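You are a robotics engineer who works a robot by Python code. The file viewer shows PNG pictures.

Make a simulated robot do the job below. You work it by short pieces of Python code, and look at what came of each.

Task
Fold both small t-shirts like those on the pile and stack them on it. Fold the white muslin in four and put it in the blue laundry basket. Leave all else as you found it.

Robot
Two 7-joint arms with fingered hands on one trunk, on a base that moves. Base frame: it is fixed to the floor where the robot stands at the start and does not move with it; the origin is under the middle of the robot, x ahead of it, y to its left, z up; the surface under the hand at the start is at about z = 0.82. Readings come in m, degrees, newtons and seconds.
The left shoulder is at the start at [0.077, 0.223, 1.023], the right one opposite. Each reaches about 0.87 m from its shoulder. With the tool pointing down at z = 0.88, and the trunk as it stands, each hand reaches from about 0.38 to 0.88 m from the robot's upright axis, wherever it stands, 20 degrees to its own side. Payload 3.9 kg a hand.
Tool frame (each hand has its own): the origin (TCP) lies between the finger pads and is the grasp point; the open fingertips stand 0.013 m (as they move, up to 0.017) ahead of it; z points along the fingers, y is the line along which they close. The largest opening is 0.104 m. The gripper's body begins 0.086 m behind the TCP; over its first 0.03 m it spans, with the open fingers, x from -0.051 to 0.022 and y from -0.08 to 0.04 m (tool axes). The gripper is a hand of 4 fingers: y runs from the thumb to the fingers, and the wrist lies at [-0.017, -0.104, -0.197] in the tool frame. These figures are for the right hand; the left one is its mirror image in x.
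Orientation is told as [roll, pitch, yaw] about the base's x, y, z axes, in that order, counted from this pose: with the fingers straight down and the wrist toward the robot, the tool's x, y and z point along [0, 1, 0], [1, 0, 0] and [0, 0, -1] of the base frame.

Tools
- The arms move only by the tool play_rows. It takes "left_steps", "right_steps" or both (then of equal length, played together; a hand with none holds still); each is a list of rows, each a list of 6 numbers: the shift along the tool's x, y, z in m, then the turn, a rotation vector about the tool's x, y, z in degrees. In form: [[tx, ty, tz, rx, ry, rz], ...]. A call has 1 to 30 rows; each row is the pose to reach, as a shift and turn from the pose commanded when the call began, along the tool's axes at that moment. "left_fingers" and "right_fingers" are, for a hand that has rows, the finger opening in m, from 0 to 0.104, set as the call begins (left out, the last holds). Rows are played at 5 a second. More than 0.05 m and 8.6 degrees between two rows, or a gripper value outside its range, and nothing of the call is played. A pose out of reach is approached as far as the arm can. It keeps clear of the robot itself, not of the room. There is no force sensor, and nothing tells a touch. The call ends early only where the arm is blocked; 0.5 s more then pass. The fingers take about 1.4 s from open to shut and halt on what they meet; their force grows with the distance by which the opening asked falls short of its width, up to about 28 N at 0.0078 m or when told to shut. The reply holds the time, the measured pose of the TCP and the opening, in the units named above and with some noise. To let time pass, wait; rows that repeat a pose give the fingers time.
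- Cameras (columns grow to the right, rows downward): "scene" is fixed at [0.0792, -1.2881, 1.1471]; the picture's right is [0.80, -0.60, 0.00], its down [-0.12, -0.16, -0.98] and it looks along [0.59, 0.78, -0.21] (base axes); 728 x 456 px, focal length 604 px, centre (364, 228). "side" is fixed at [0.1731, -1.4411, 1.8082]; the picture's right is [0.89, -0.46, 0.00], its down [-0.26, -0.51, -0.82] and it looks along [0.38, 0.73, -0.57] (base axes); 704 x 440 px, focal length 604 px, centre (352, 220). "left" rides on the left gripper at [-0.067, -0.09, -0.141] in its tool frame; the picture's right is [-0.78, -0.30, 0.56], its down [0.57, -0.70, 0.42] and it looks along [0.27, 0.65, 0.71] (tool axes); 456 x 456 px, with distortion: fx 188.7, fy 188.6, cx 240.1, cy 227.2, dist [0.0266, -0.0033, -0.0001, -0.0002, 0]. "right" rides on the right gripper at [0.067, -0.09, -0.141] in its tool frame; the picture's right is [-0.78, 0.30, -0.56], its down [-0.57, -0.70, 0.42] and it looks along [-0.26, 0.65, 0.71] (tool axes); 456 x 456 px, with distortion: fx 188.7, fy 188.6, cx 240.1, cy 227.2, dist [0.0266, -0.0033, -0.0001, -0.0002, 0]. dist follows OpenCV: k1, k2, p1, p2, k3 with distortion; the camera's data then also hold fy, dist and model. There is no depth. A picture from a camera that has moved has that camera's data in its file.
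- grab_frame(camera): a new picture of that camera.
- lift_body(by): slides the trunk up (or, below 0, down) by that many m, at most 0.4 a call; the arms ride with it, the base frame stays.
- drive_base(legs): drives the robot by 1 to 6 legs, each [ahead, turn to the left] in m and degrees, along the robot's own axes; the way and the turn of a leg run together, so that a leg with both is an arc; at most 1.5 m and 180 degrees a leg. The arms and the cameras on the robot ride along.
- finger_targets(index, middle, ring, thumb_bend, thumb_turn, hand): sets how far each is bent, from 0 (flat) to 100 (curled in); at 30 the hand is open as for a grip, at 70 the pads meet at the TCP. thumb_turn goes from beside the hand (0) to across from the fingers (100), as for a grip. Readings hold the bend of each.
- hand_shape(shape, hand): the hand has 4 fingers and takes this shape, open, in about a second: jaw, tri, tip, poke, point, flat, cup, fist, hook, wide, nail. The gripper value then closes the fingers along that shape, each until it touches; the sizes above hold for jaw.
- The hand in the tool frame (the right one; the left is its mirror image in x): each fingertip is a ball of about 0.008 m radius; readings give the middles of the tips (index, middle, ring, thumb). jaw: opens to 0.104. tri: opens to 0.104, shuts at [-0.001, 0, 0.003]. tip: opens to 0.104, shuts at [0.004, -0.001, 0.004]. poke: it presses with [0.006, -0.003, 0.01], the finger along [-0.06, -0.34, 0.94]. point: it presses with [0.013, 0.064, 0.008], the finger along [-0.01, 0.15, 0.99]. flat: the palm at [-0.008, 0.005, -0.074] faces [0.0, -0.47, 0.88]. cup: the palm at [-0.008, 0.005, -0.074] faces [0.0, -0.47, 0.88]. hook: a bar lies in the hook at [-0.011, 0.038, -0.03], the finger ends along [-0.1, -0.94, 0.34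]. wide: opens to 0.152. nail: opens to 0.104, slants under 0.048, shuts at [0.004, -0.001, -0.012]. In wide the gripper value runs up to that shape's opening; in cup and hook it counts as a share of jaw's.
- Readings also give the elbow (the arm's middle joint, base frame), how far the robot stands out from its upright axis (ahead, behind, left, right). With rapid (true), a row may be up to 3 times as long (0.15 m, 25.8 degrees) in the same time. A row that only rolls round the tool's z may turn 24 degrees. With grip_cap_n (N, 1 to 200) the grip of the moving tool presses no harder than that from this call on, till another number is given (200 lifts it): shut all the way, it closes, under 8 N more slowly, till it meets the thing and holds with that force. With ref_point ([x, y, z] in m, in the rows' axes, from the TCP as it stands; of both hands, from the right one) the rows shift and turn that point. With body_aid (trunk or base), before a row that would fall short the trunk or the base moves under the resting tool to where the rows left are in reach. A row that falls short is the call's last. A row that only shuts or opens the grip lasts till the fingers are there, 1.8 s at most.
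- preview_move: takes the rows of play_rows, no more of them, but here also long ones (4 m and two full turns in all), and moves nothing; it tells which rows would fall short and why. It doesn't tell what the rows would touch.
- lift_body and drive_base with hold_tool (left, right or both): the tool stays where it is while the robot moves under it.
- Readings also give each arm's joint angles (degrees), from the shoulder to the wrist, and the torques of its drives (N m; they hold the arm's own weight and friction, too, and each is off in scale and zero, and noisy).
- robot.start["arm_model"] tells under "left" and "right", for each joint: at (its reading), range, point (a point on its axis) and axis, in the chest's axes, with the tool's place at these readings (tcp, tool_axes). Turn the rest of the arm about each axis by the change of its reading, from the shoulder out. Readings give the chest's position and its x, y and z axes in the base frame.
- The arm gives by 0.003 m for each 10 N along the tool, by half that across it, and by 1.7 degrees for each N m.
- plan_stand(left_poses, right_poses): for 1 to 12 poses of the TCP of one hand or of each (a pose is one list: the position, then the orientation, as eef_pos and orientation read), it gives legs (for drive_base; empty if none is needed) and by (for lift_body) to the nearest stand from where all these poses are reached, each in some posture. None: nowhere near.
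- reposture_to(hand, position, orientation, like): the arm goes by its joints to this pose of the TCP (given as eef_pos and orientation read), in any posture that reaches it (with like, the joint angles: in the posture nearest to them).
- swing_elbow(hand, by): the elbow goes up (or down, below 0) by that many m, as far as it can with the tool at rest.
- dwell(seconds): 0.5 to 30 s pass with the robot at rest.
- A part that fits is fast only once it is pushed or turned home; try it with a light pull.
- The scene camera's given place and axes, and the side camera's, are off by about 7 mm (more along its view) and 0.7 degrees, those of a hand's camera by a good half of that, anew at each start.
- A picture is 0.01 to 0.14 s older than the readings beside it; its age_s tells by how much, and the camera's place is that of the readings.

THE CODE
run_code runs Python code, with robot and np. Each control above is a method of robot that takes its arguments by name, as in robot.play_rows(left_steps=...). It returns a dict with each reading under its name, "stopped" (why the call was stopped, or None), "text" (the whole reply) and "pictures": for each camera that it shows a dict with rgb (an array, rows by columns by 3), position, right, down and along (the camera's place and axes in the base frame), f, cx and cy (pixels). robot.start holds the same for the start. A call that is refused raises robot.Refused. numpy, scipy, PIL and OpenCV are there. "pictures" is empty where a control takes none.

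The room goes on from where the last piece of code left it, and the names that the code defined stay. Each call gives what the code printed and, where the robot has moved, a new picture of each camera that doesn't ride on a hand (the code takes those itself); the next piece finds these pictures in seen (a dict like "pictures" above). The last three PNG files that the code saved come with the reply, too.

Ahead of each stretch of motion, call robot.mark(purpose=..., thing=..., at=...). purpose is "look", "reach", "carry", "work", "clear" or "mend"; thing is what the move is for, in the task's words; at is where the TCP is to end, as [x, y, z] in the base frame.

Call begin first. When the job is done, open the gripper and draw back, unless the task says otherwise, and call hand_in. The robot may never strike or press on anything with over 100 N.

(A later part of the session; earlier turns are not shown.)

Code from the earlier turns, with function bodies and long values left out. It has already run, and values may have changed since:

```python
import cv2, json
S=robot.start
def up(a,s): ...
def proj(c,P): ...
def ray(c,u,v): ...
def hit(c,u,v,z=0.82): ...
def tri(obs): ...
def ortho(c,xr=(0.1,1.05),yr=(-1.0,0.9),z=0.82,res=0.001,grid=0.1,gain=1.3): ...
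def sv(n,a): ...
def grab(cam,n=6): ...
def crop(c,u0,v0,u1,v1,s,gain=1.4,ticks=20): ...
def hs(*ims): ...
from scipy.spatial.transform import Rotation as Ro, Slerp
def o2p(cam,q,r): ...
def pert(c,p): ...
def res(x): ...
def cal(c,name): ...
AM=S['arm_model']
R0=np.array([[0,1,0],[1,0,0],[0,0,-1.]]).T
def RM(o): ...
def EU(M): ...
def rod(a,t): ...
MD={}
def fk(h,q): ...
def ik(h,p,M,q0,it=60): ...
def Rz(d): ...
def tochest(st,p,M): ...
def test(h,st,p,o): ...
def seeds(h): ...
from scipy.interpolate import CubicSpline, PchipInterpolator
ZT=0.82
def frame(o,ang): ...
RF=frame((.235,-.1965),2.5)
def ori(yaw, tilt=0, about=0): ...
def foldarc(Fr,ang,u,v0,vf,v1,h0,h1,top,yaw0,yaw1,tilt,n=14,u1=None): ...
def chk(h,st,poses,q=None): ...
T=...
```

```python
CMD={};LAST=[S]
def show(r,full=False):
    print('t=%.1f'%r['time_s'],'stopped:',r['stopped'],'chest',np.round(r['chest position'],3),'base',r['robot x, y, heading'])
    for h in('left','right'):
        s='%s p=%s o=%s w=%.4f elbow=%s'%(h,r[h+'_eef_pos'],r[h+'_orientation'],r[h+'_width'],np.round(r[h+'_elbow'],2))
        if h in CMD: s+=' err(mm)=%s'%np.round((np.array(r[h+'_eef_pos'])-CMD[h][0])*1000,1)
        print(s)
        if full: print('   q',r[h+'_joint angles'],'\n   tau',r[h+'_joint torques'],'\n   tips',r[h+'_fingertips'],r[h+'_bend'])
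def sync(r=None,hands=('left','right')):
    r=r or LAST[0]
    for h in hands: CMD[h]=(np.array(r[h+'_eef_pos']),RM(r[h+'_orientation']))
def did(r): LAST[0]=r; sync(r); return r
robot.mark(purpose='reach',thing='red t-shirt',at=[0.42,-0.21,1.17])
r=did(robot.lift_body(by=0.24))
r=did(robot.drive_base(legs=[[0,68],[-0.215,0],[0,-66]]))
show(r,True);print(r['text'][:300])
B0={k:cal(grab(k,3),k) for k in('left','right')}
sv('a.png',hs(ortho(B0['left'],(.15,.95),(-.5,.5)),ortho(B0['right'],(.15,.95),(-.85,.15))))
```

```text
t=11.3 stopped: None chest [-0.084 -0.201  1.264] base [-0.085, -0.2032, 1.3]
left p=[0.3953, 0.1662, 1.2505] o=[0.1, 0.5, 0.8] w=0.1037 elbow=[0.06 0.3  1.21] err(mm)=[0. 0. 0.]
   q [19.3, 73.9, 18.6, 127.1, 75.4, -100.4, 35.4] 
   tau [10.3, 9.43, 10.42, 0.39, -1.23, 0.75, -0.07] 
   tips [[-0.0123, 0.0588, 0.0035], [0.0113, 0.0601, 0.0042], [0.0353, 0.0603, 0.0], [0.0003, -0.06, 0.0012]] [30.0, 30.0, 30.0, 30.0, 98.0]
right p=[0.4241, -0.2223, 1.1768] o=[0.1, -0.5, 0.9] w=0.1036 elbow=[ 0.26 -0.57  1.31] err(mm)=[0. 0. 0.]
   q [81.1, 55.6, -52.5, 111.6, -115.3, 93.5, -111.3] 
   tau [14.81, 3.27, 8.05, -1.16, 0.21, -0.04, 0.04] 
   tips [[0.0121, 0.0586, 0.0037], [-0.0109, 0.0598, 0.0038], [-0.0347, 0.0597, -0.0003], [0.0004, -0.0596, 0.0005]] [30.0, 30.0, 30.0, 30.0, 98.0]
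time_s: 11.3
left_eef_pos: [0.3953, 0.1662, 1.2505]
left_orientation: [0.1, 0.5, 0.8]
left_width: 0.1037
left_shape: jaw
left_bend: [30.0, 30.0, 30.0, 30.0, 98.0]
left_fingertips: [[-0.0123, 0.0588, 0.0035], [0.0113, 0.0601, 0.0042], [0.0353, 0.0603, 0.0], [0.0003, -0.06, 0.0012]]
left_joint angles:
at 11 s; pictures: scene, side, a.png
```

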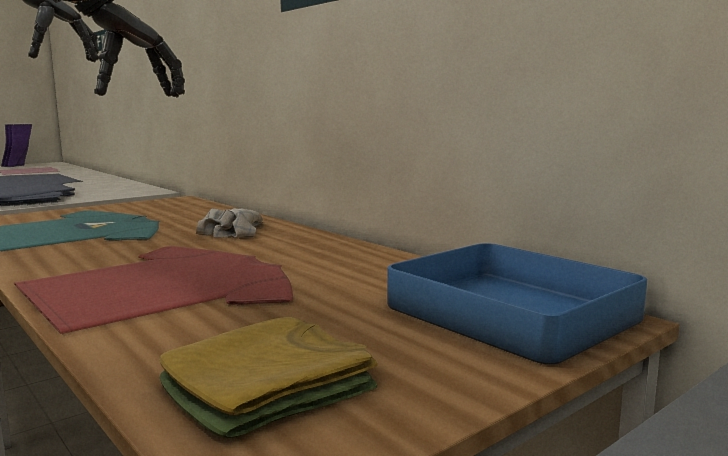

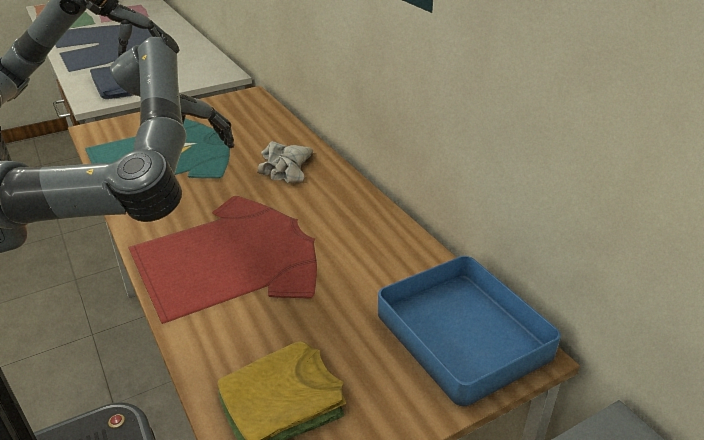

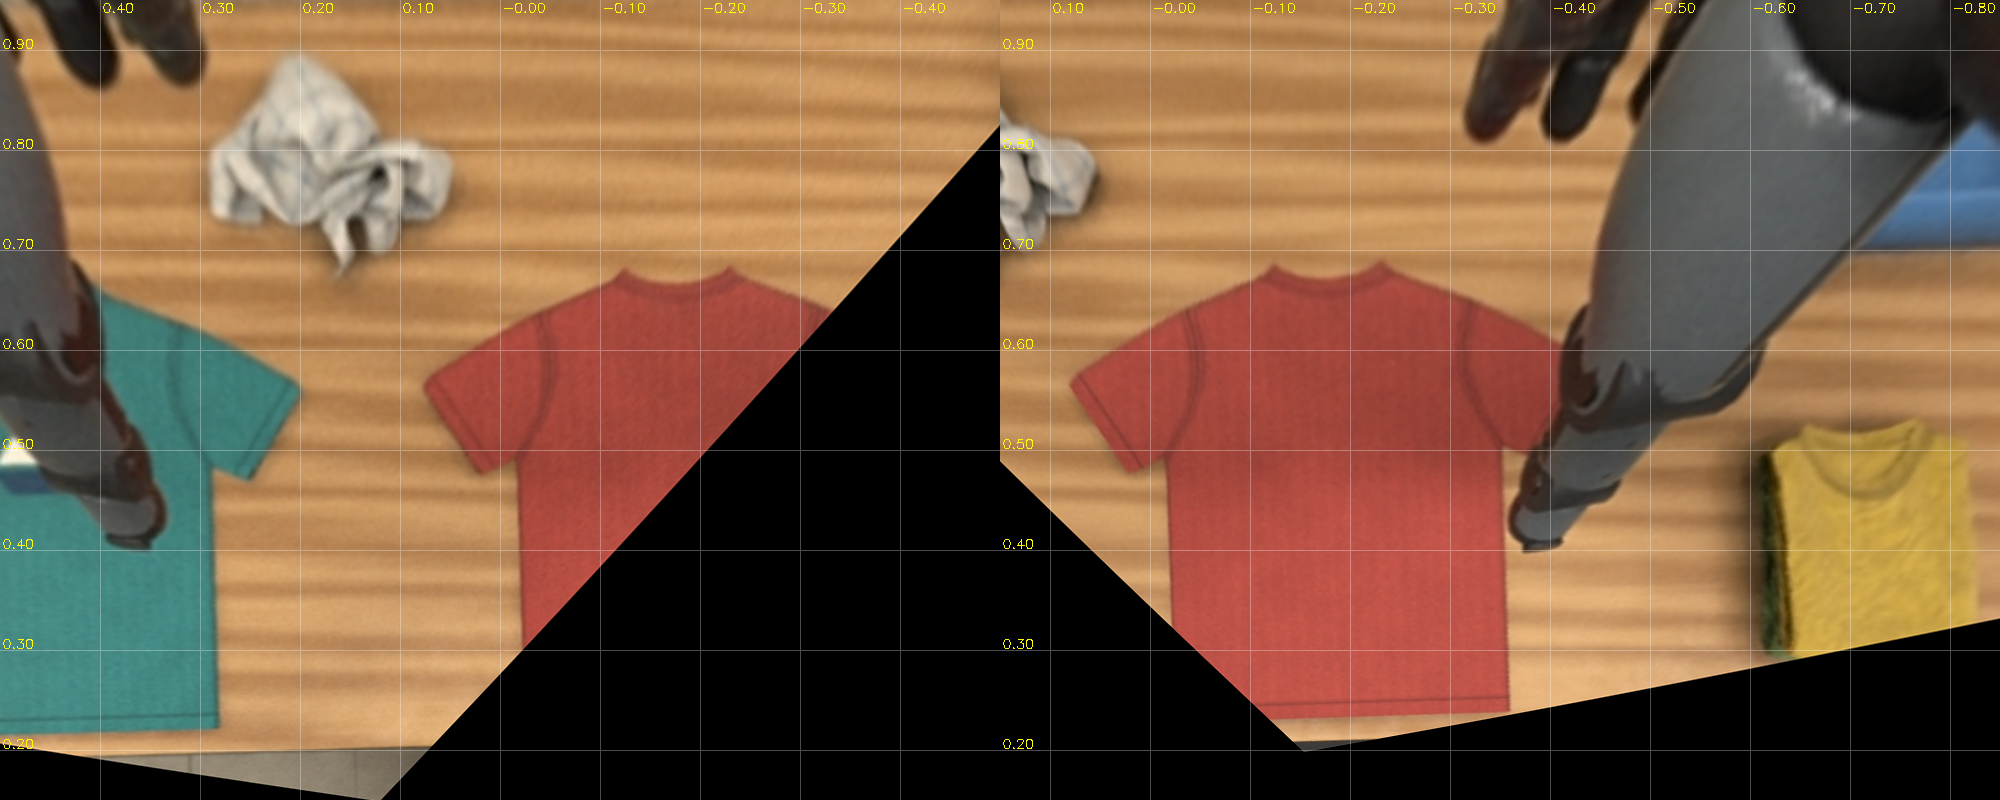

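```python
def rows(h,poses):
    p0,M0=CMD[h]
    return [list(map(float,np.r_[M0.T@(p-p0),np.degrees(Ro.from_matrix(M0.T@M).as_rotvec())])) for p,M in poses]
def dist(a,b): return np.linalg.norm(a[0]-b[0]),np.degrees(Ro.from_matrix(a[1].T@b[1]).magnitude())
def dense(start,wps,smooth=True):
    ps=[start]+list(wps);d=[max(dist(a,b)[0]/.045,dist(a,b)[1]/8,1e-3) for a,b in zip(ps,ps[1:])]
    return ps,np.array(d)
def path(left=None,right=None,v=.04,w=7.5,n=None,ease=.35):
    W={h:x for h,x in(('left',left),('right',right)) if x}
    same=len({len(x) for x in W.values()})==1
    D={}
    for h,x in W.items():
        ps=[CMD[h]]+list(x);D[h]=np.array([max(dist(a,b)[0]/v,dist(a,b)[1]/w,1e-2) for a,b in zip(ps,ps[1:])])
    if same:
        m=np.max(list(D.values()),0);D={h:m for h in D}
    N=n or max(1,int(np.ceil(max(d.sum() for d in D.values()))))
    while True:
        out={}
        for h,x in W.items():
            ps=[CMD[h]]+list(x);t=np.r_[0,np.cumsum(D[h])];t/=t[-1]
            s=np.arange(1,N+1)/N;s=np.clip((1-ease)*s+ease*s*s*(3-2*s),0,1)
            P=PchipInterpolator(t,np.array([p for p,_ in ps]))(s) if len(ps)>2 else ps[0][0]+s[:,None]*(ps[1][0]-ps[0][0])
            Ms=Slerp(t,Ro.from_matrix([M for _,M in ps]))(s).as_matrix()
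            out[h]=list(zip(P,Ms))
        ok=all(dist(a,b)[0]<.049 and dist(a,b)[1]<8.5 for h in out for a,b in zip([CMD[h]]+out[h],out[h]))
        if ok: return out
        N+=1
def prev(P):
    n=len(next(iter(P.values())));k=max(1,-(-n//30))
    r=robot.preview_move(**{h+'_steps':rows(h,(x[::-1][::k])[::-1]) for h,x in P.items()});print('preview:',r['text'][:700]);return r
def play(P,lf=None,rf=None,quiet=False,**kw):
    n=len(next(iter(P.values())));k=-(-n//30);m=-(-n//k)
    for i in range(0,n,m):
        a={h+'_steps':rows(h,x[i:i+m]) for h,x in P.items()}
        if lf is not None:a['left_fingers']=lf
        if rf is not None:a['right_fingers']=rf
        r=robot.play_rows(**a,**kw);LAST[0]=r
        for h,x in P.items():CMD[h]=x[i:i+m][-1]
        if r['stopped']:
            print('STOPPED',r['stopped']);show(r,True);sync(r);raise RuntimeError('stopped')
    if not quiet:show(r)
    return r
def stand(r=None):
    r=r or LAST[0];c=r['chest position'];a=r['chest axes'][0];return (c[0],c[1],np.degrees(np.arctan2(a[1],a[0])),c[2])
def hands(name='h.png',s=2,n=2):
    global HC
    HC={k:grab(k,n) for k in('left','right')}
    sv(name,hs(*[crop(HC[k],0,0,456,456,s,1.25,50) for k in HC]))
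def mk(purpose,thing,at): robot.mark(purpose=purpose,thing=thing,at=[round(float(a),3) for a in at])
print(stand())
gR=lambda h:(RF(.311,-.219,h),ori(2.5+59)); gL=lambda h:(RF(.022,-.149,h),ori(2.5-90))
q,e,mg,ps=ik('right',*tochest(stand(),*gR(.10)),MD['left']['at']);print(np.degrees(q).round(),e)
mk('reach','red t-shirt, right sleeve and hem',gR(.10)[0])
r=did(robot.reposture_to(hand='right',position=gR(.10)[0].tolist(),orientation=EU(gR(.10)[1]).tolist(),like=np.degrees(q).tolist()));show(r,True)
P=path(left=[(RF(.05,-.08,.16),ori(-70)),gL(.04)],right=[gR(.07),gR(.04)]);prev(P)
```

```text
(-0.0836, -0.2012, np.float64(1.1116209762971576), 1.2636)
[ 38.  49. -36.  85.  81. -62. -35.] 2.4077946712340026e-16
t=16.0 stopped: None chest [-0.083 -0.202  1.263] base [-0.085, -0.2032, 1.4]
left p=[0.3952, 0.1657, 1.2509] o=[0.1, 0.5, 0.9] w=0.1037 elbow=[0.06 0.3  1.21] err(mm)=[0. 0. 0.]
   q [19.5, 74.0, 18.5, 127.0, 75.5, -100.5, 35.4] 
   tau [10.54, 10.16, 10.43, 0.48, -1.22, 0.67, -0.01] 
   tips [[-0.0123, 0.0588, 0.0035], [0.0113, 0.0601, 0.0042], [0.0353, 0.0603, 0.0], [0.0003, -0.06, 0.0012]] [30.0, 30.0, 30.0, 30.0, 98.0]
right p=[0.5558, -0.4018, 0.9201] o=[0.0, -0.1, 61.4] w=0.1037 elbow=[ 0.18 -0.6   1.13] err(mm)=[0. 0. 0.]
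   q [37.6, 48.6, -34.7, 85.7, 80.3, -62.8, -35.1] 
   tau [15.66, 6.27, 7.75, 3.96, -0.03, 0.6, 0.06] 
   tips [[0.0121, 0.0586, 0.0037], [-0.0109, 0.0598, 0.0038], [-0.0347, 0.0597, -0.0003], [0.0004, -0.0596, 0.0005]] [30.0, 30.0, 30.0, 30.0, 98.0]
preview: left hand would fall short: row 8, 11, 12, 13, 14, 15, 16, 17 (row 8: joint 1, 4 at its end (1 is at the shoulder); short by 0.035 m and 5.0 degrees; another posture of the arm reaches the last pose; with body_aid the robot looks for a place from which the rows are in reach)
left fingertips at the last pose, as now bent (base frame): [[0.254, -0.404, 0.857], [0.277, -0.404, 0.856], [0.301, -0.403, 0.86], [0.261, -0.284, 0.859]]
right fingertips at the last pose, as now bent (base frame): [[0.572, -0.344, 0.857], [0.593, -0.354, 0.856], [0.614, -0.366, 0.86], [0.526, -0.455, 0.859]]
at 16 s; pictures: scene, side
```

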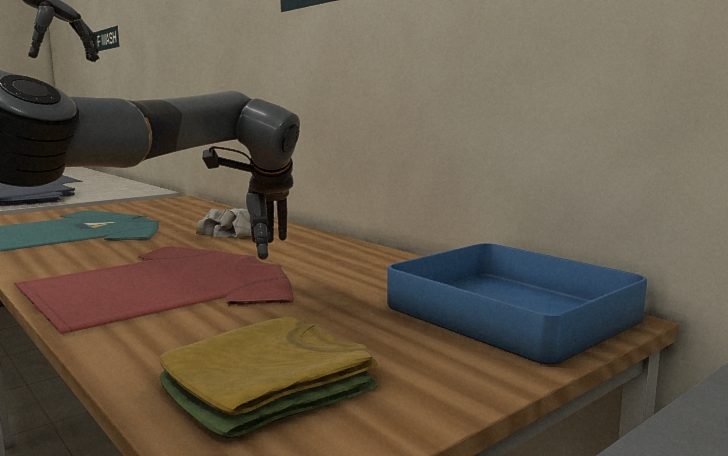

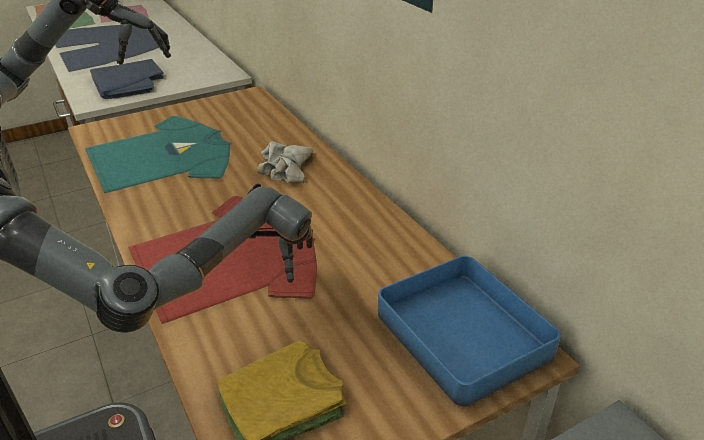

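```python
TEAL0=cal(grab('side',4),'side')
P=path(left=[((np.array([.40,-.02,1.03])),ori(-30)),(RF(.07,-.07,.11),ori(-70)),gL(.04)],right=[gR(.08),gR(.06),gR(.04)]);prev(P);print(len(P['left']))
print(chk('left',stand(),P['left'],np.radians(LAST[0]['left_joint angles'])))
```

```text
preview: every row is in reach
left fingertips at the last pose, as now bent (base frame): [[0.254, -0.404, 0.857], [0.277, -0.404, 0.856], [0.301, -0.403, 0.86], [0.261, -0.284, 0.859]]
right fingertips at the last pose, as now bent (base frame): [[0.572, -0.344, 0.857], [0.593, -0.354, 0.856], [0.614, -0.366, 0.86], [0.526, -0.455, 0.859]]
18
bad9 mg1/j2@9 ez1.31
at 16 s; pictures: scene, side
```

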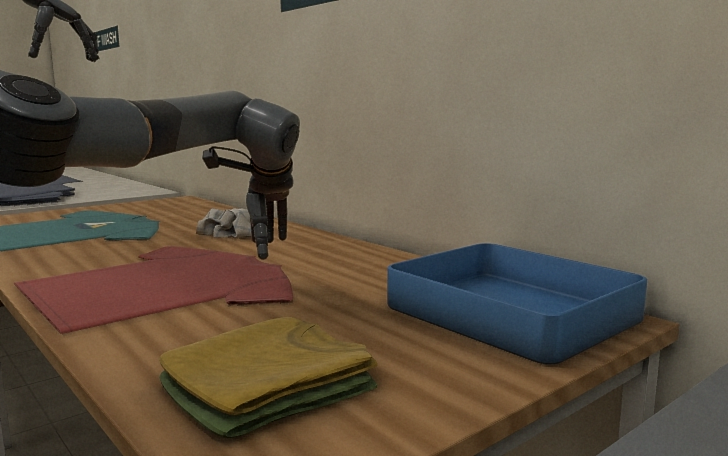

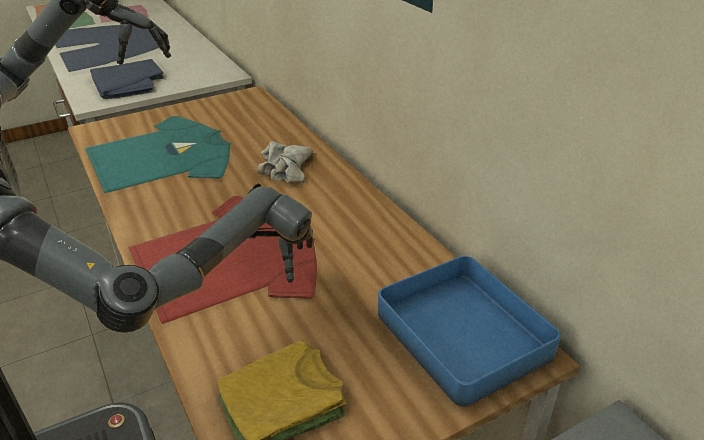

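```python
fl=foldarc(RF,2.5,.022,-.135,-.09,-.045,.013,.025,.035,-90,-90,25,10); fr=foldarc(RF,2.5,.311,-.2,-.09,.03,.013,.025,.11,59,90,30,10)
r=prev({'left':P['left']+[gL(.013)]+fl,'right':P['right']+[gR(.013)]+fr})
if 'every row is in reach' in r['text']:
    mk('reach','red t-shirt, right hem corner and sleeve',gL(.04)[0])
    r=play(P,lf=.034,rf=.04);show(r,True);hands()
```

```text
preview: right hand would fall short: row 29 (row 29: the arm is stretched; short by 0.008 m and 1.0 degrees; the last pose is in reach with the trunk moved by -0.05 m; with body_aid the robot looks for a place from which the rows are in reach)
left fingertips at the last pose, as now bent (base frame): [[0.249, -0.296, 0.867], [0.272, -0.296, 0.867], [0.296, -0.293, 0.87], [0.256, -0.186, 0.819]]
right fingertips at the last pose, as now bent (base frame): [[0.529, -0.104, 0.812], [0.552, -0.103, 0.811], [0.576, -0.1, 0.814], [0.546, -0.205, 0.874]]
at 16 s; pictures: scene, side
```

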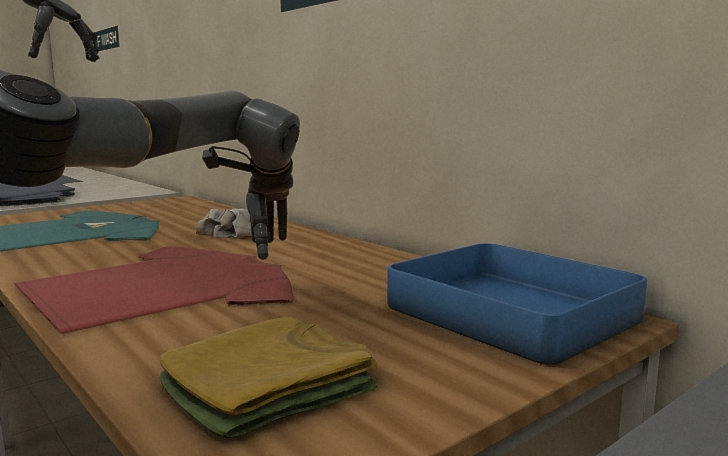

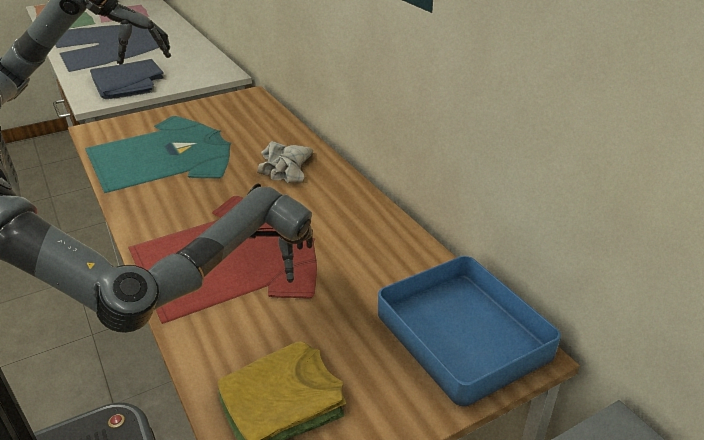

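```python
mk('reach','red t-shirt, right hem corner and sleeve',gL(.04)[0])
r=play(P,lf=.034,rf=.04,quiet=True);show(r,True);hands()
```

```text
t=20.0 stopped: None chest [-0.083 -0.203  1.263] base [-0.085, -0.2032, 1.4]
left p=[0.263, -0.3446, 0.8594] o=[0.3, 0.0, -87.5] w=0.0337 elbow=[0.16 0.09 1.04] err(mm)=[-0.5 -0.2 -0.6]
   q [33.9, 22.4, -71.7, 112.2, 40.6, -60.0, -3.5] 
   tau [11.16, -1.57, 9.4, 9.17, -1.09, 0.88, 0.03] 
   tips [[-0.0094, 0.0254, 0.0041], [0.0112, 0.0247, 0.0045], [0.032, 0.0239, -0.0001], [0.0, -0.0264, 0.0035]] [57.0, 57.0, 57.0, 57.0, 100.0]
right p=[0.5552, -0.4019, 0.8588] o=[0.0, 0.0, 61.5] w=0.0399 elbow=[ 0.18 -0.59  1.11] err(mm)=[-0.1 -0.2 -1.2]
   q [35.9, 44.0, -36.9, 78.6, 78.9, -58.2, -40.8] 
   tau [15.22, 5.76, 7.53, 4.45, -0.1, 0.7, 0.07] 
   tips [[0.0086, 0.0281, 0.0043], [-0.0115, 0.0278, 0.0037], [-0.0317, 0.0279, 0.0008], [-0.0009, -0.0286, 0.0029]] [55.0, 54.0, 54.0, 55.0, 100.0]
at 20 s; pictures: scene, side, h.png
```

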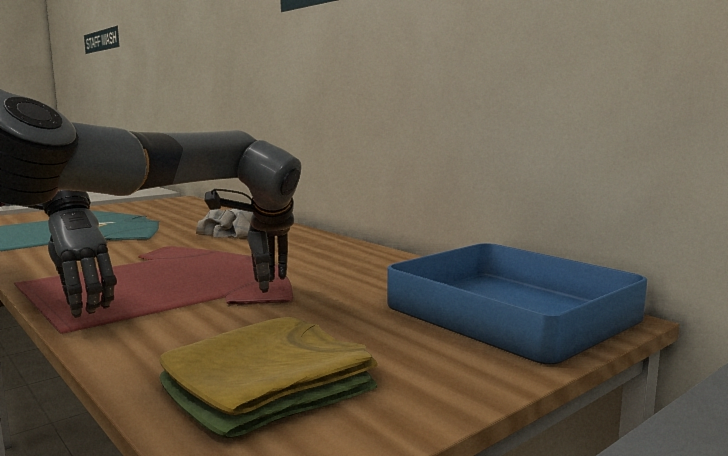

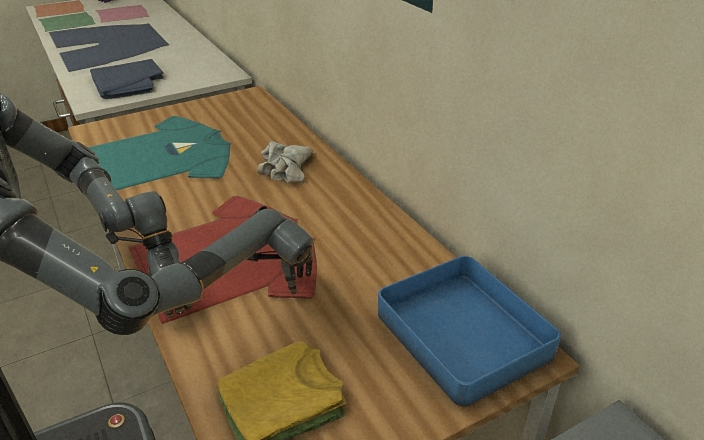

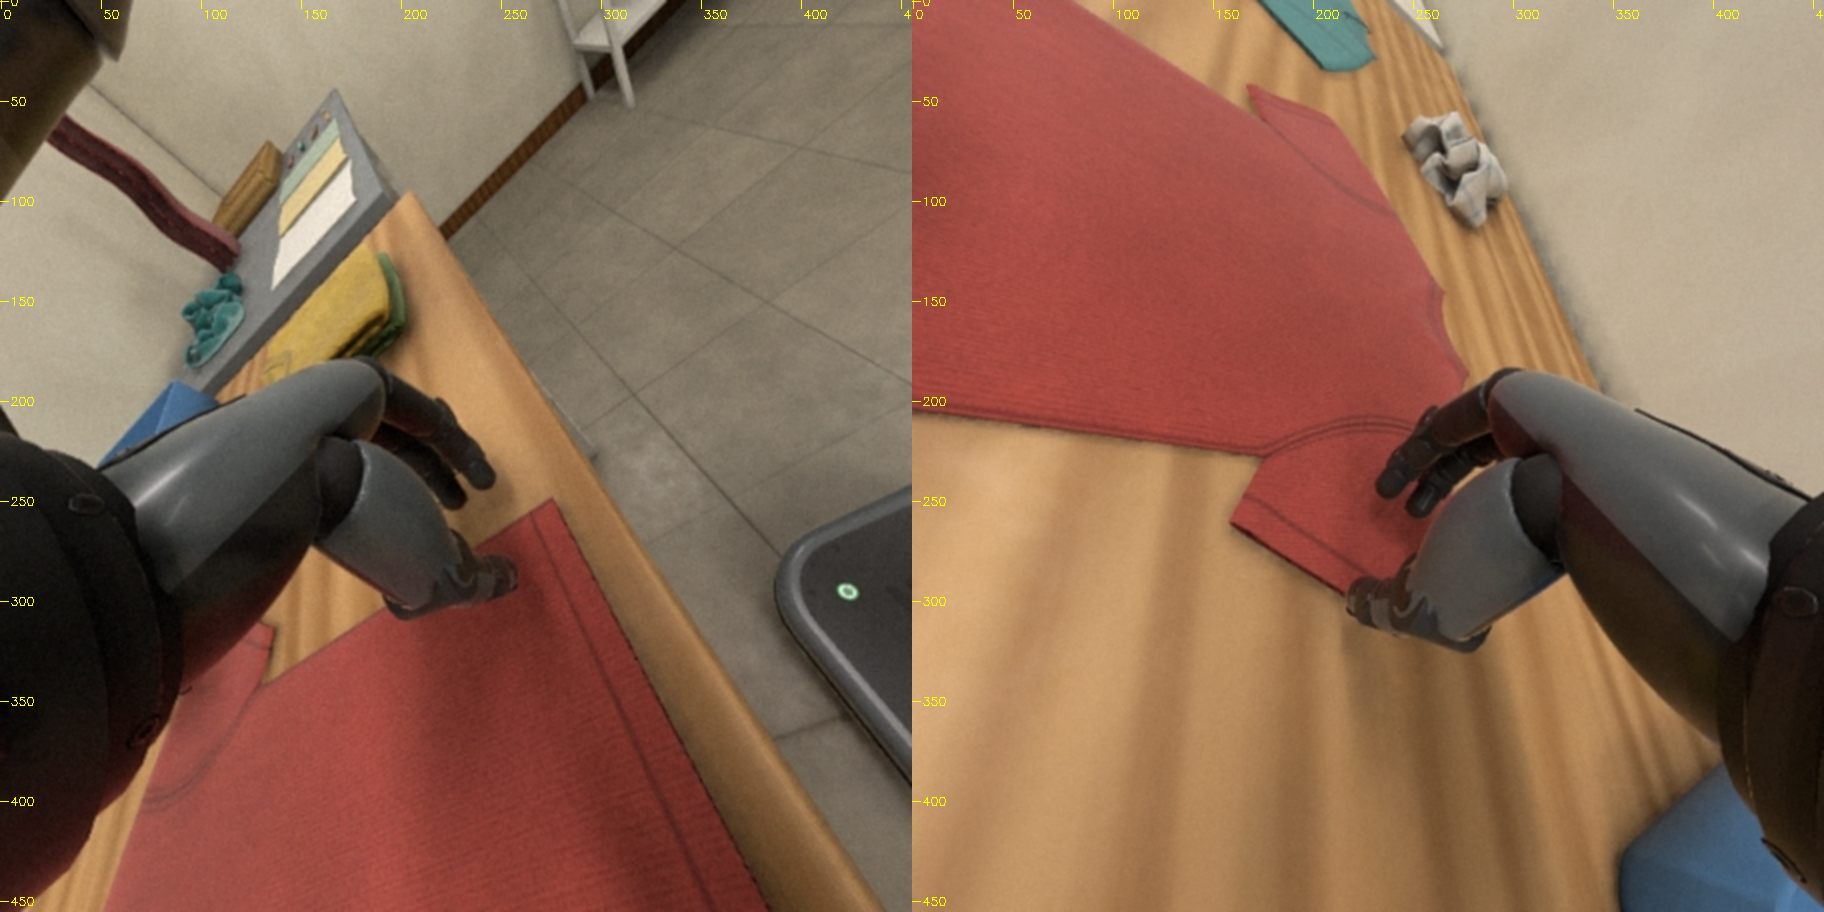

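```python
def tipsw(h,pose=None,r=None):
    r=r or LAST[0];p,M=pose or (np.array(r[h+'_eef_pos']),RM(r[h+'_orientation']))
    return p+np.array(r[h+'_fingertips'])@M.T
def local(c,ctr,half=.1,z=ZT+.003,pts=(),res=.00025,grid=.02):
    xr=(ctr[0]-half,ctr[0]+half);yr=(ctr[1]-half,ctr[1]+half)
    im=ortho(c,xr,yr,z,res,grid)
    for p in pts: cv2.circle(im,(int((yr[1]-p[1])/res),int((xr[1]-p[0])/res)),int(.008/res),(0,255,0),1)
    return im
sv('a.png',hs(local(HC['left'],gL(0)[0],pts=tipsw('left',gL(.012))),local(HC['right'],gR(0)[0],pts=tipsw('right',gR(.012)))))
sv('b.png',crop(HC['left'],80,35,220,200,6))
```

```text
at 20 s; pictures: a.png, b.png
```

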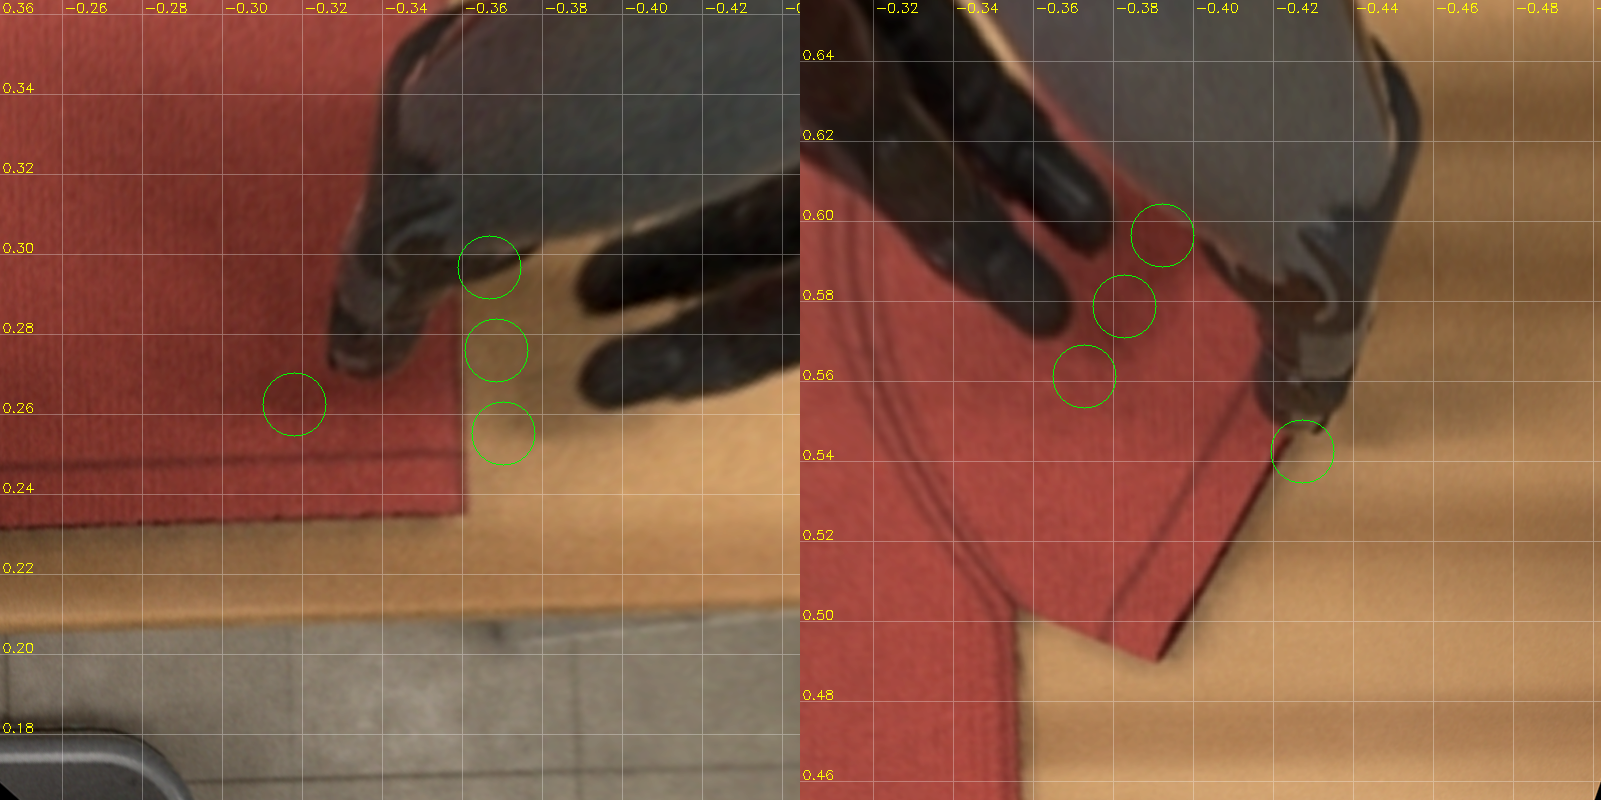

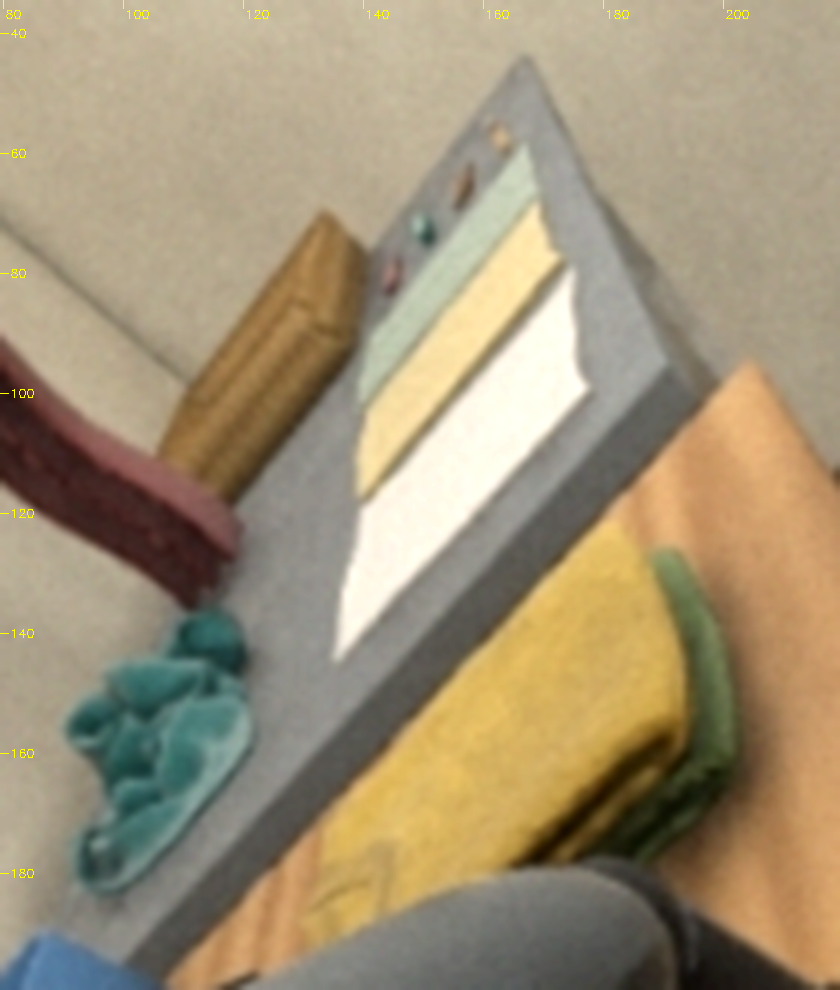

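```python
def force(h,r,r0):
    q=np.radians(r[h+'_joint angles']);p,M,ps,ax=fk(h,q);J=np.cross(ax,p-ps)
    dt=np.array(r[h+'_joint torques'])-np.array(r0[h+'_joint torques'])
    W=np.array([1,1,1,1,3,3,3.]);return np.round(-np.linalg.lstsq(J*W[:,None],dt*W,rcond=None)[0],1)
gL=lambda h:(RF(.016,-.149,h),ori(2.5-90))
r0=LAST[0]
mk('reach','red t-shirt, right hem corner and sleeve',gL(.012)[0])
r=play(path(left=[gL(.012)],right=[gR(.012)],v=.008),quiet=True);show(r,True)
print([force(h,r,r0) for h in('left','right')]);hands()
```

```text
t=21.1 stopped: None chest [-0.085 -0.202  1.263] base [-0.085, -0.2032, 1.4]
left p=[0.2564, -0.3444, 0.8336] o=[0.4, -0.2, -87.4] w=0.0335 elbow=[0.15 0.09 1.03] err(mm)=[-1.1  0.3  1.6]
   q [31.9, 21.9, -73.7, 109.4, 38.3, -56.8, -4.4] 
   tau [9.67, -1.33, 6.41, 7.93, -0.57, 0.34, 0.01] 
   tips [[-0.0094, 0.0254, 0.0041], [0.0112, 0.0247, 0.0045], [0.032, 0.0239, -0.0001], [0.0008, -0.0256, 0.0037]] [57.0, 57.0, 57.0, 57.0, 100.0]
right p=[0.5555, -0.4006, 0.8362] o=[-0.3, -0.4, 61.6] w=0.0399 elbow=[ 0.18 -0.58  1.1 ] err(mm)=[0.2 1.1 4.2]
   q [35.6, 41.7, -37.5, 74.8, 78.9, -56.3, -44.0] 
   tau [11.88, 5.17, 4.89, 2.96, -0.17, 0.22, -0.08] 
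   tips [[0.0087, 0.0274, 0.004], [-0.0115, 0.0285, 0.0024], [-0.0317, 0.0279, 0.0008], [-0.0009, -0.0286, 0.0029]] [55.0, 55.0, 54.0, 55.0, 100.0]
[array([2. , 0.8, 5.3]), array([ 0.2, -0.1,  6.5])]
at 21 s; pictures: scene, side, h.png
```

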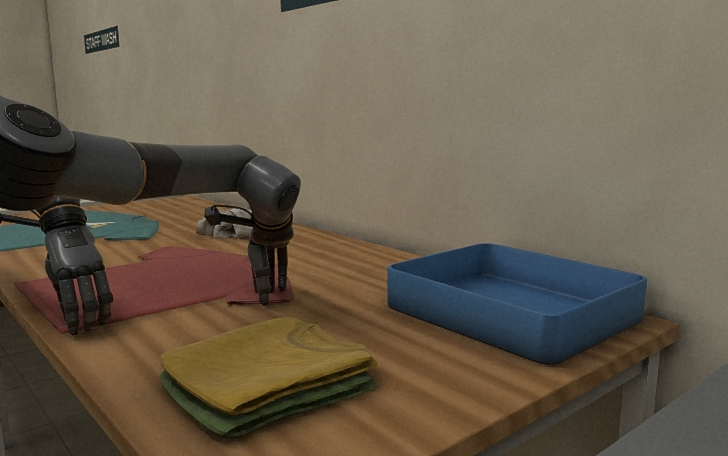

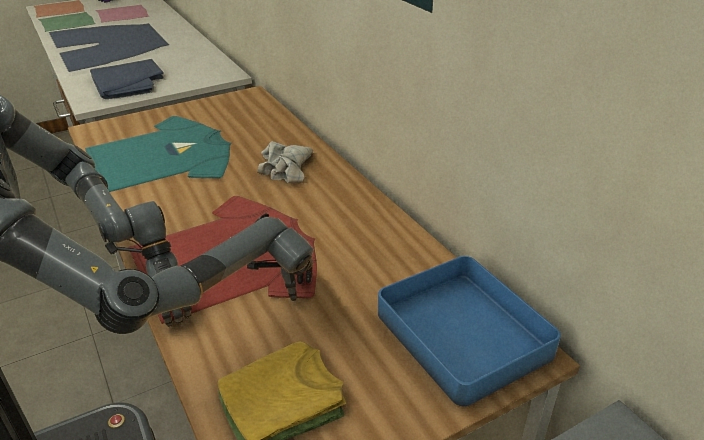

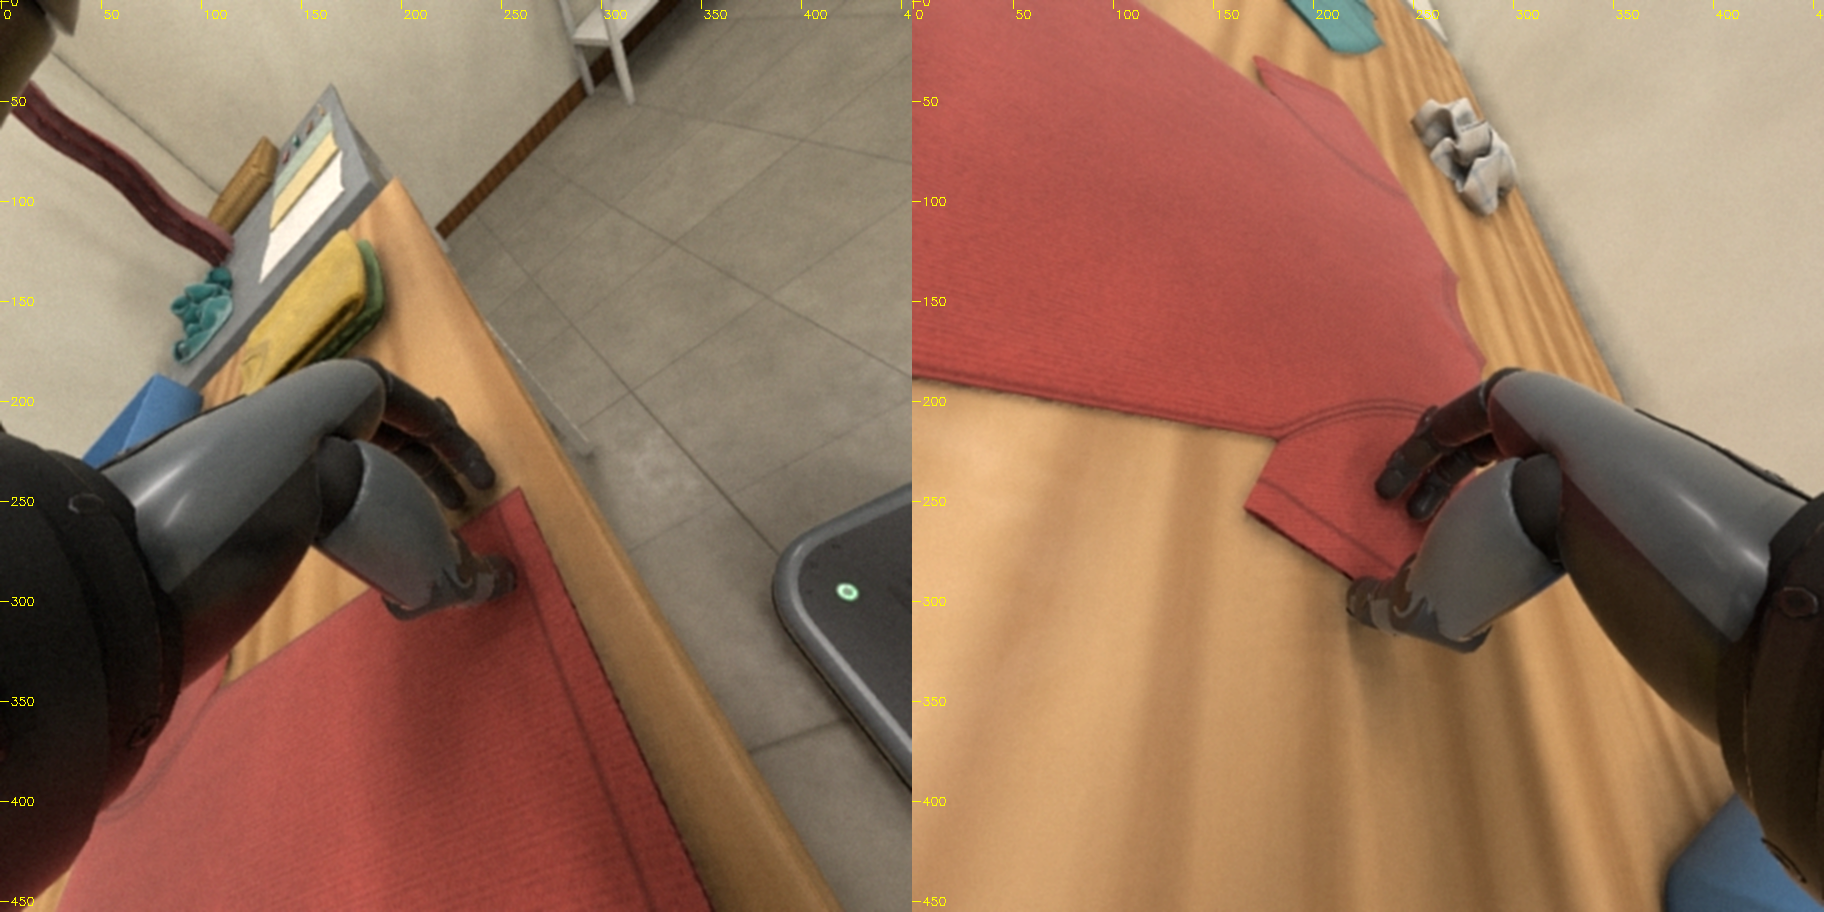

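```python
def shifted(h,d): return (CMD[h][0]+np.array(d),CMD[h][1])
def pinch(sides,steps=(.62,.28,0),dz=0,keep=.5):
    # sides: hand -> (opening now, +1 if the fingers are the inner side, -1 if the thumb is, 0 no shift)
    st={h:CMD[h] for h in sides}
    for f in steps:
        P={}
        for h,(w,sg) in sides.items():
            p,M=st[h];y=M[:,1].copy();y[2]=0;tgt=p+sg*y*keep*w*(1-f)+[0,0,dz*(1-f)]
            P[h]=[((CMD[h][0]+tgt)/2,M),(tgt,M)]+([(tgt,M)] if f==0 else [])
        r=play(P,lf=sides['left'][0]*f if 'left' in sides else None,rf=sides['right'][0]*f if 'right' in sides else None,quiet=True)
    return r
def zoomh(name='h.png',s=5):
    global HC
    HC={k:grab(k,2) for k in('left','right')}
    sv(name,hs(crop(HC['left'],160,180,340,360,s,1.5,50),crop(HC['right'],140,180,320,360,s,1.5,50)))
mk('work','pinch red t-shirt',gL(.012)[0])
r=pinch({'left':(.034,-1),'right':(.04,1)},dz=-.001);show(r,True)
print([force(h,r,r0) for h in('left','right')]);zoomh()
sv('a.png',crop(seen['scene'] if False else grab('scene',2),0,220,330,350,5))
```

```text
t=24.0 stopped: None chest [-0.085 -0.202  1.263] base [-0.085, -0.2032, 1.3]
left p=[0.2552, -0.3274, 0.832] o=[0.1, 0.1, -87.4] w=0.0020 elbow=[0.15 0.11 1.04] err(mm)=[-1.5  0.3  1. ]
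   q [31.1, 24.9, -73.2, 111.8, 39.3, -56.6, -5.3] 
   tau [10.45, -0.81, 7.5, 7.71, -0.63, 0.24, -0.04] 
   tips [[-0.0065, 0.0079, 0.0034], [0.0106, 0.0082, 0.0023], [0.0301, 0.0033, 0.001], [0.0015, -0.0008, -0.0001]] [70.0, 70.0, 71.0, 72.0, 100.0]
right p=[0.5642, -0.3837, 0.8365] o=[-0.2, -0.4, 61.5] w=0.0027 elbow=[ 0.19 -0.57  1.1 ] err(mm)=[-0.6  0.4  5.5]
   q [37.7, 39.2, -38.5, 72.4, 77.7, -56.1, -42.9] 
   tau [11.86, 3.89, 3.75, 3.11, -0.11, 0.38, -0.05] 
   tips [[0.0064, 0.0081, 0.0038], [-0.0108, 0.0074, 0.003], [-0.0303, 0.0042, 0.001], [-0.0004, -0.0062, 0.0016]] [70.0, 71.0, 71.0, 69.0, 100.0]
[array([ 1.3, -0.7,  3.8]), array([-1.2, -1.9,  8.8])]
at 24 s; pictures: scene, side, h.png, a.png
```

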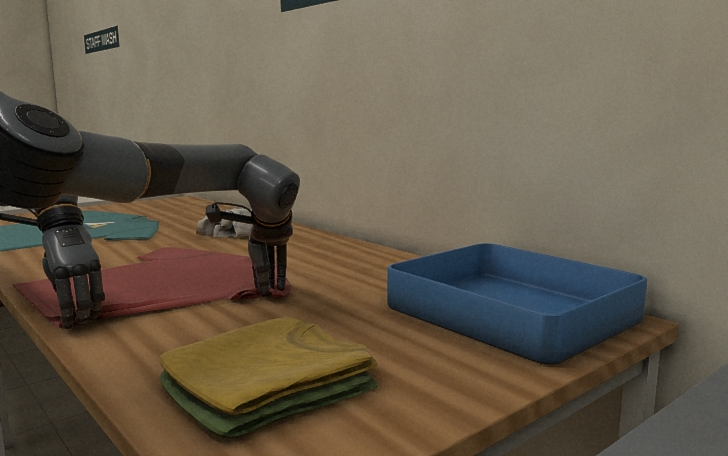

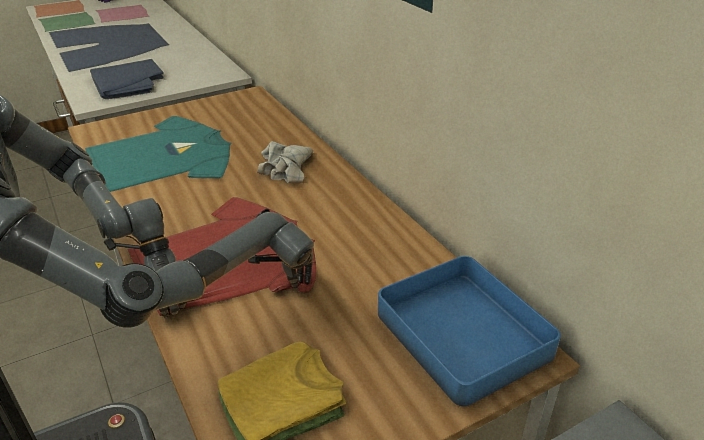

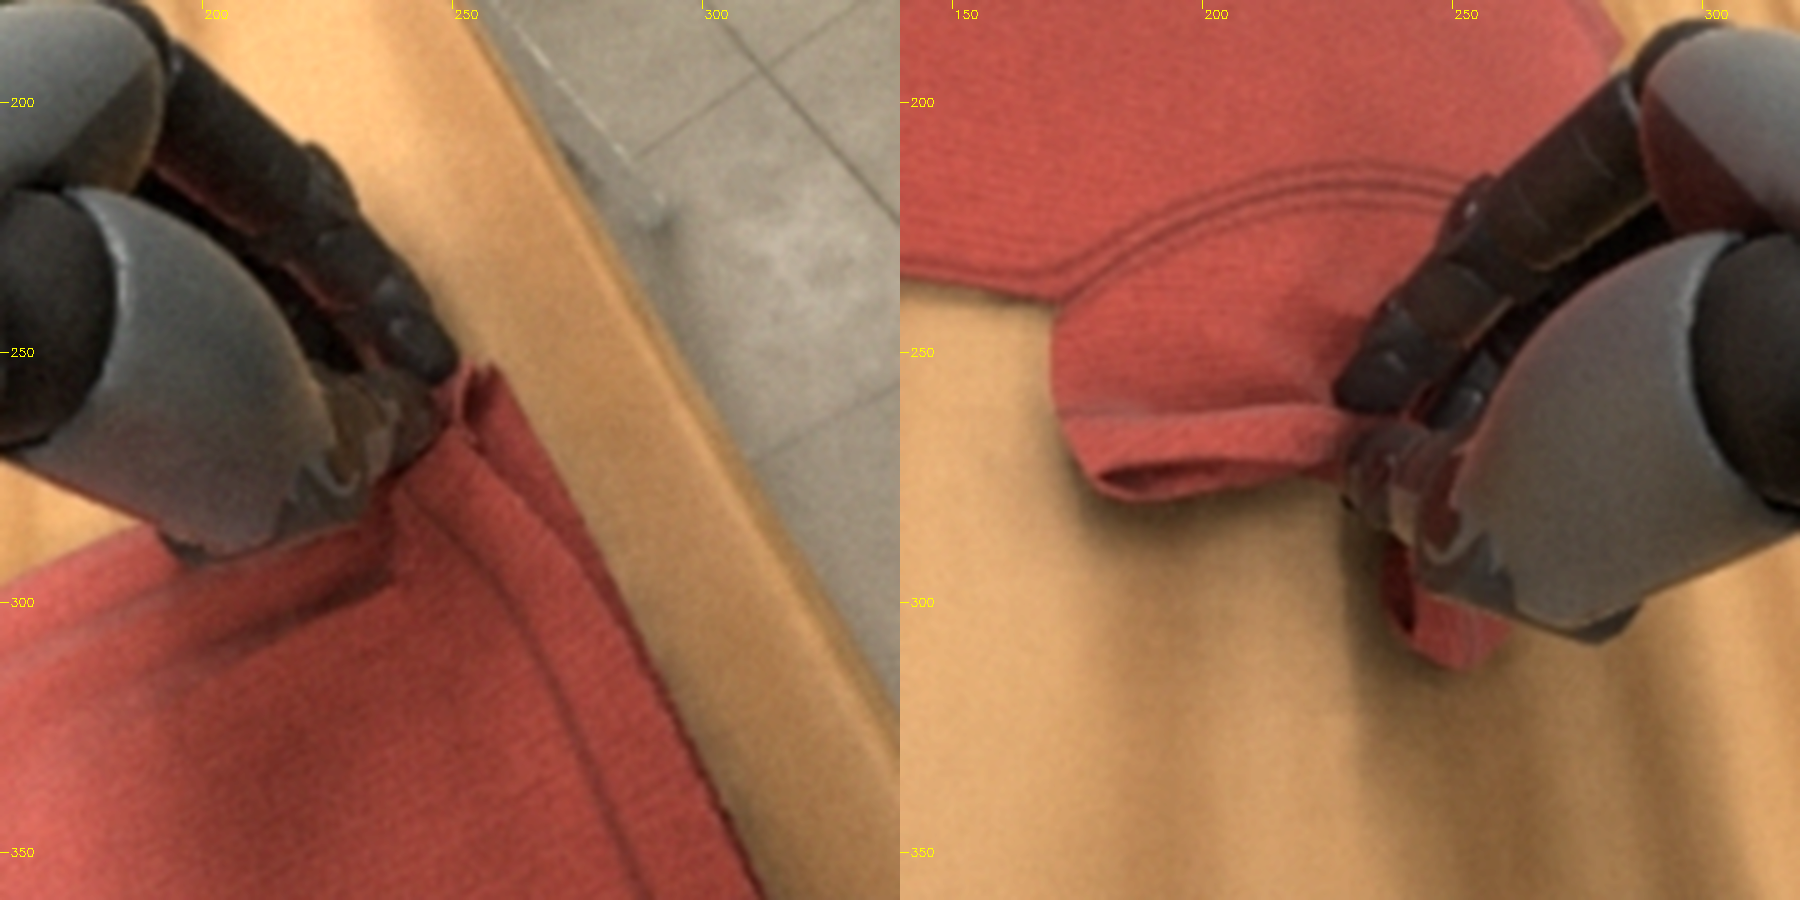

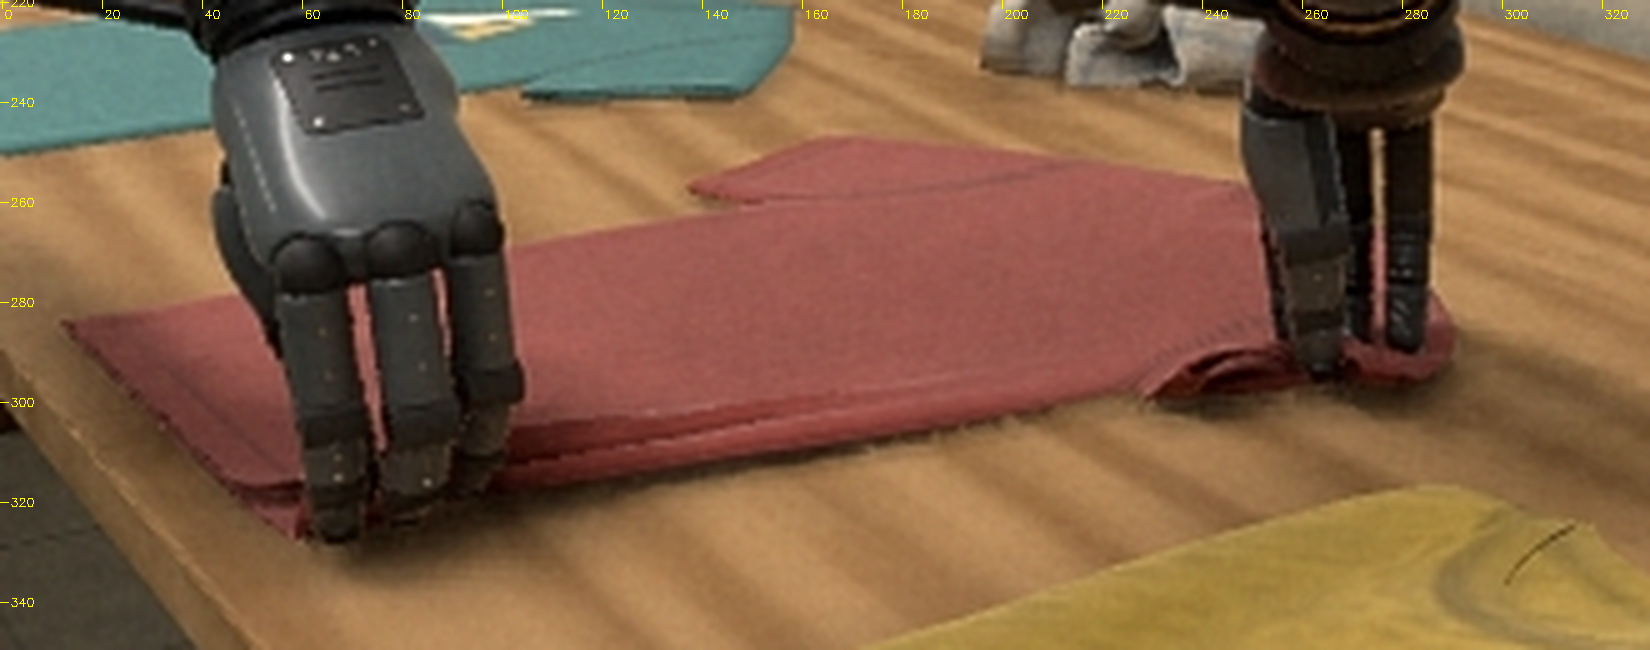

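```python
def views(xr=(.15,.8),yr=(-.55,.15),z=ZT+.003,res=.0008,name='v.png',cams=('side','scene'),lines=(),grid=.05):
    global VC
    VC={k:cal(grab(k,3),k) for k in cams};ims=[]
    for k in cams:
        im=ortho(VC[k],xr,yr,z,res,grid)
        for L in lines:
            cv2.polylines(im,[np.array([[(yr[1]-p[1])/res,(xr[1]-p[0])/res] for p in L]).round().astype(np.int32)],False,(0,255,0),1)
        ims.append(im)
    sv(name,hs(*ims))
OUT=[(0,-.166),(.263,-.168),(.248,-.2065),(.337,-.261),(.448,-.053),(.448,.053),(.337,.261),(.248,.2065),(.263,.168),(0,.166),(0,-.166)]
views(lines=[[RF(u,v,0) for u,v in OUT]])
```

```text
at 24 s; pictures: v.png
```

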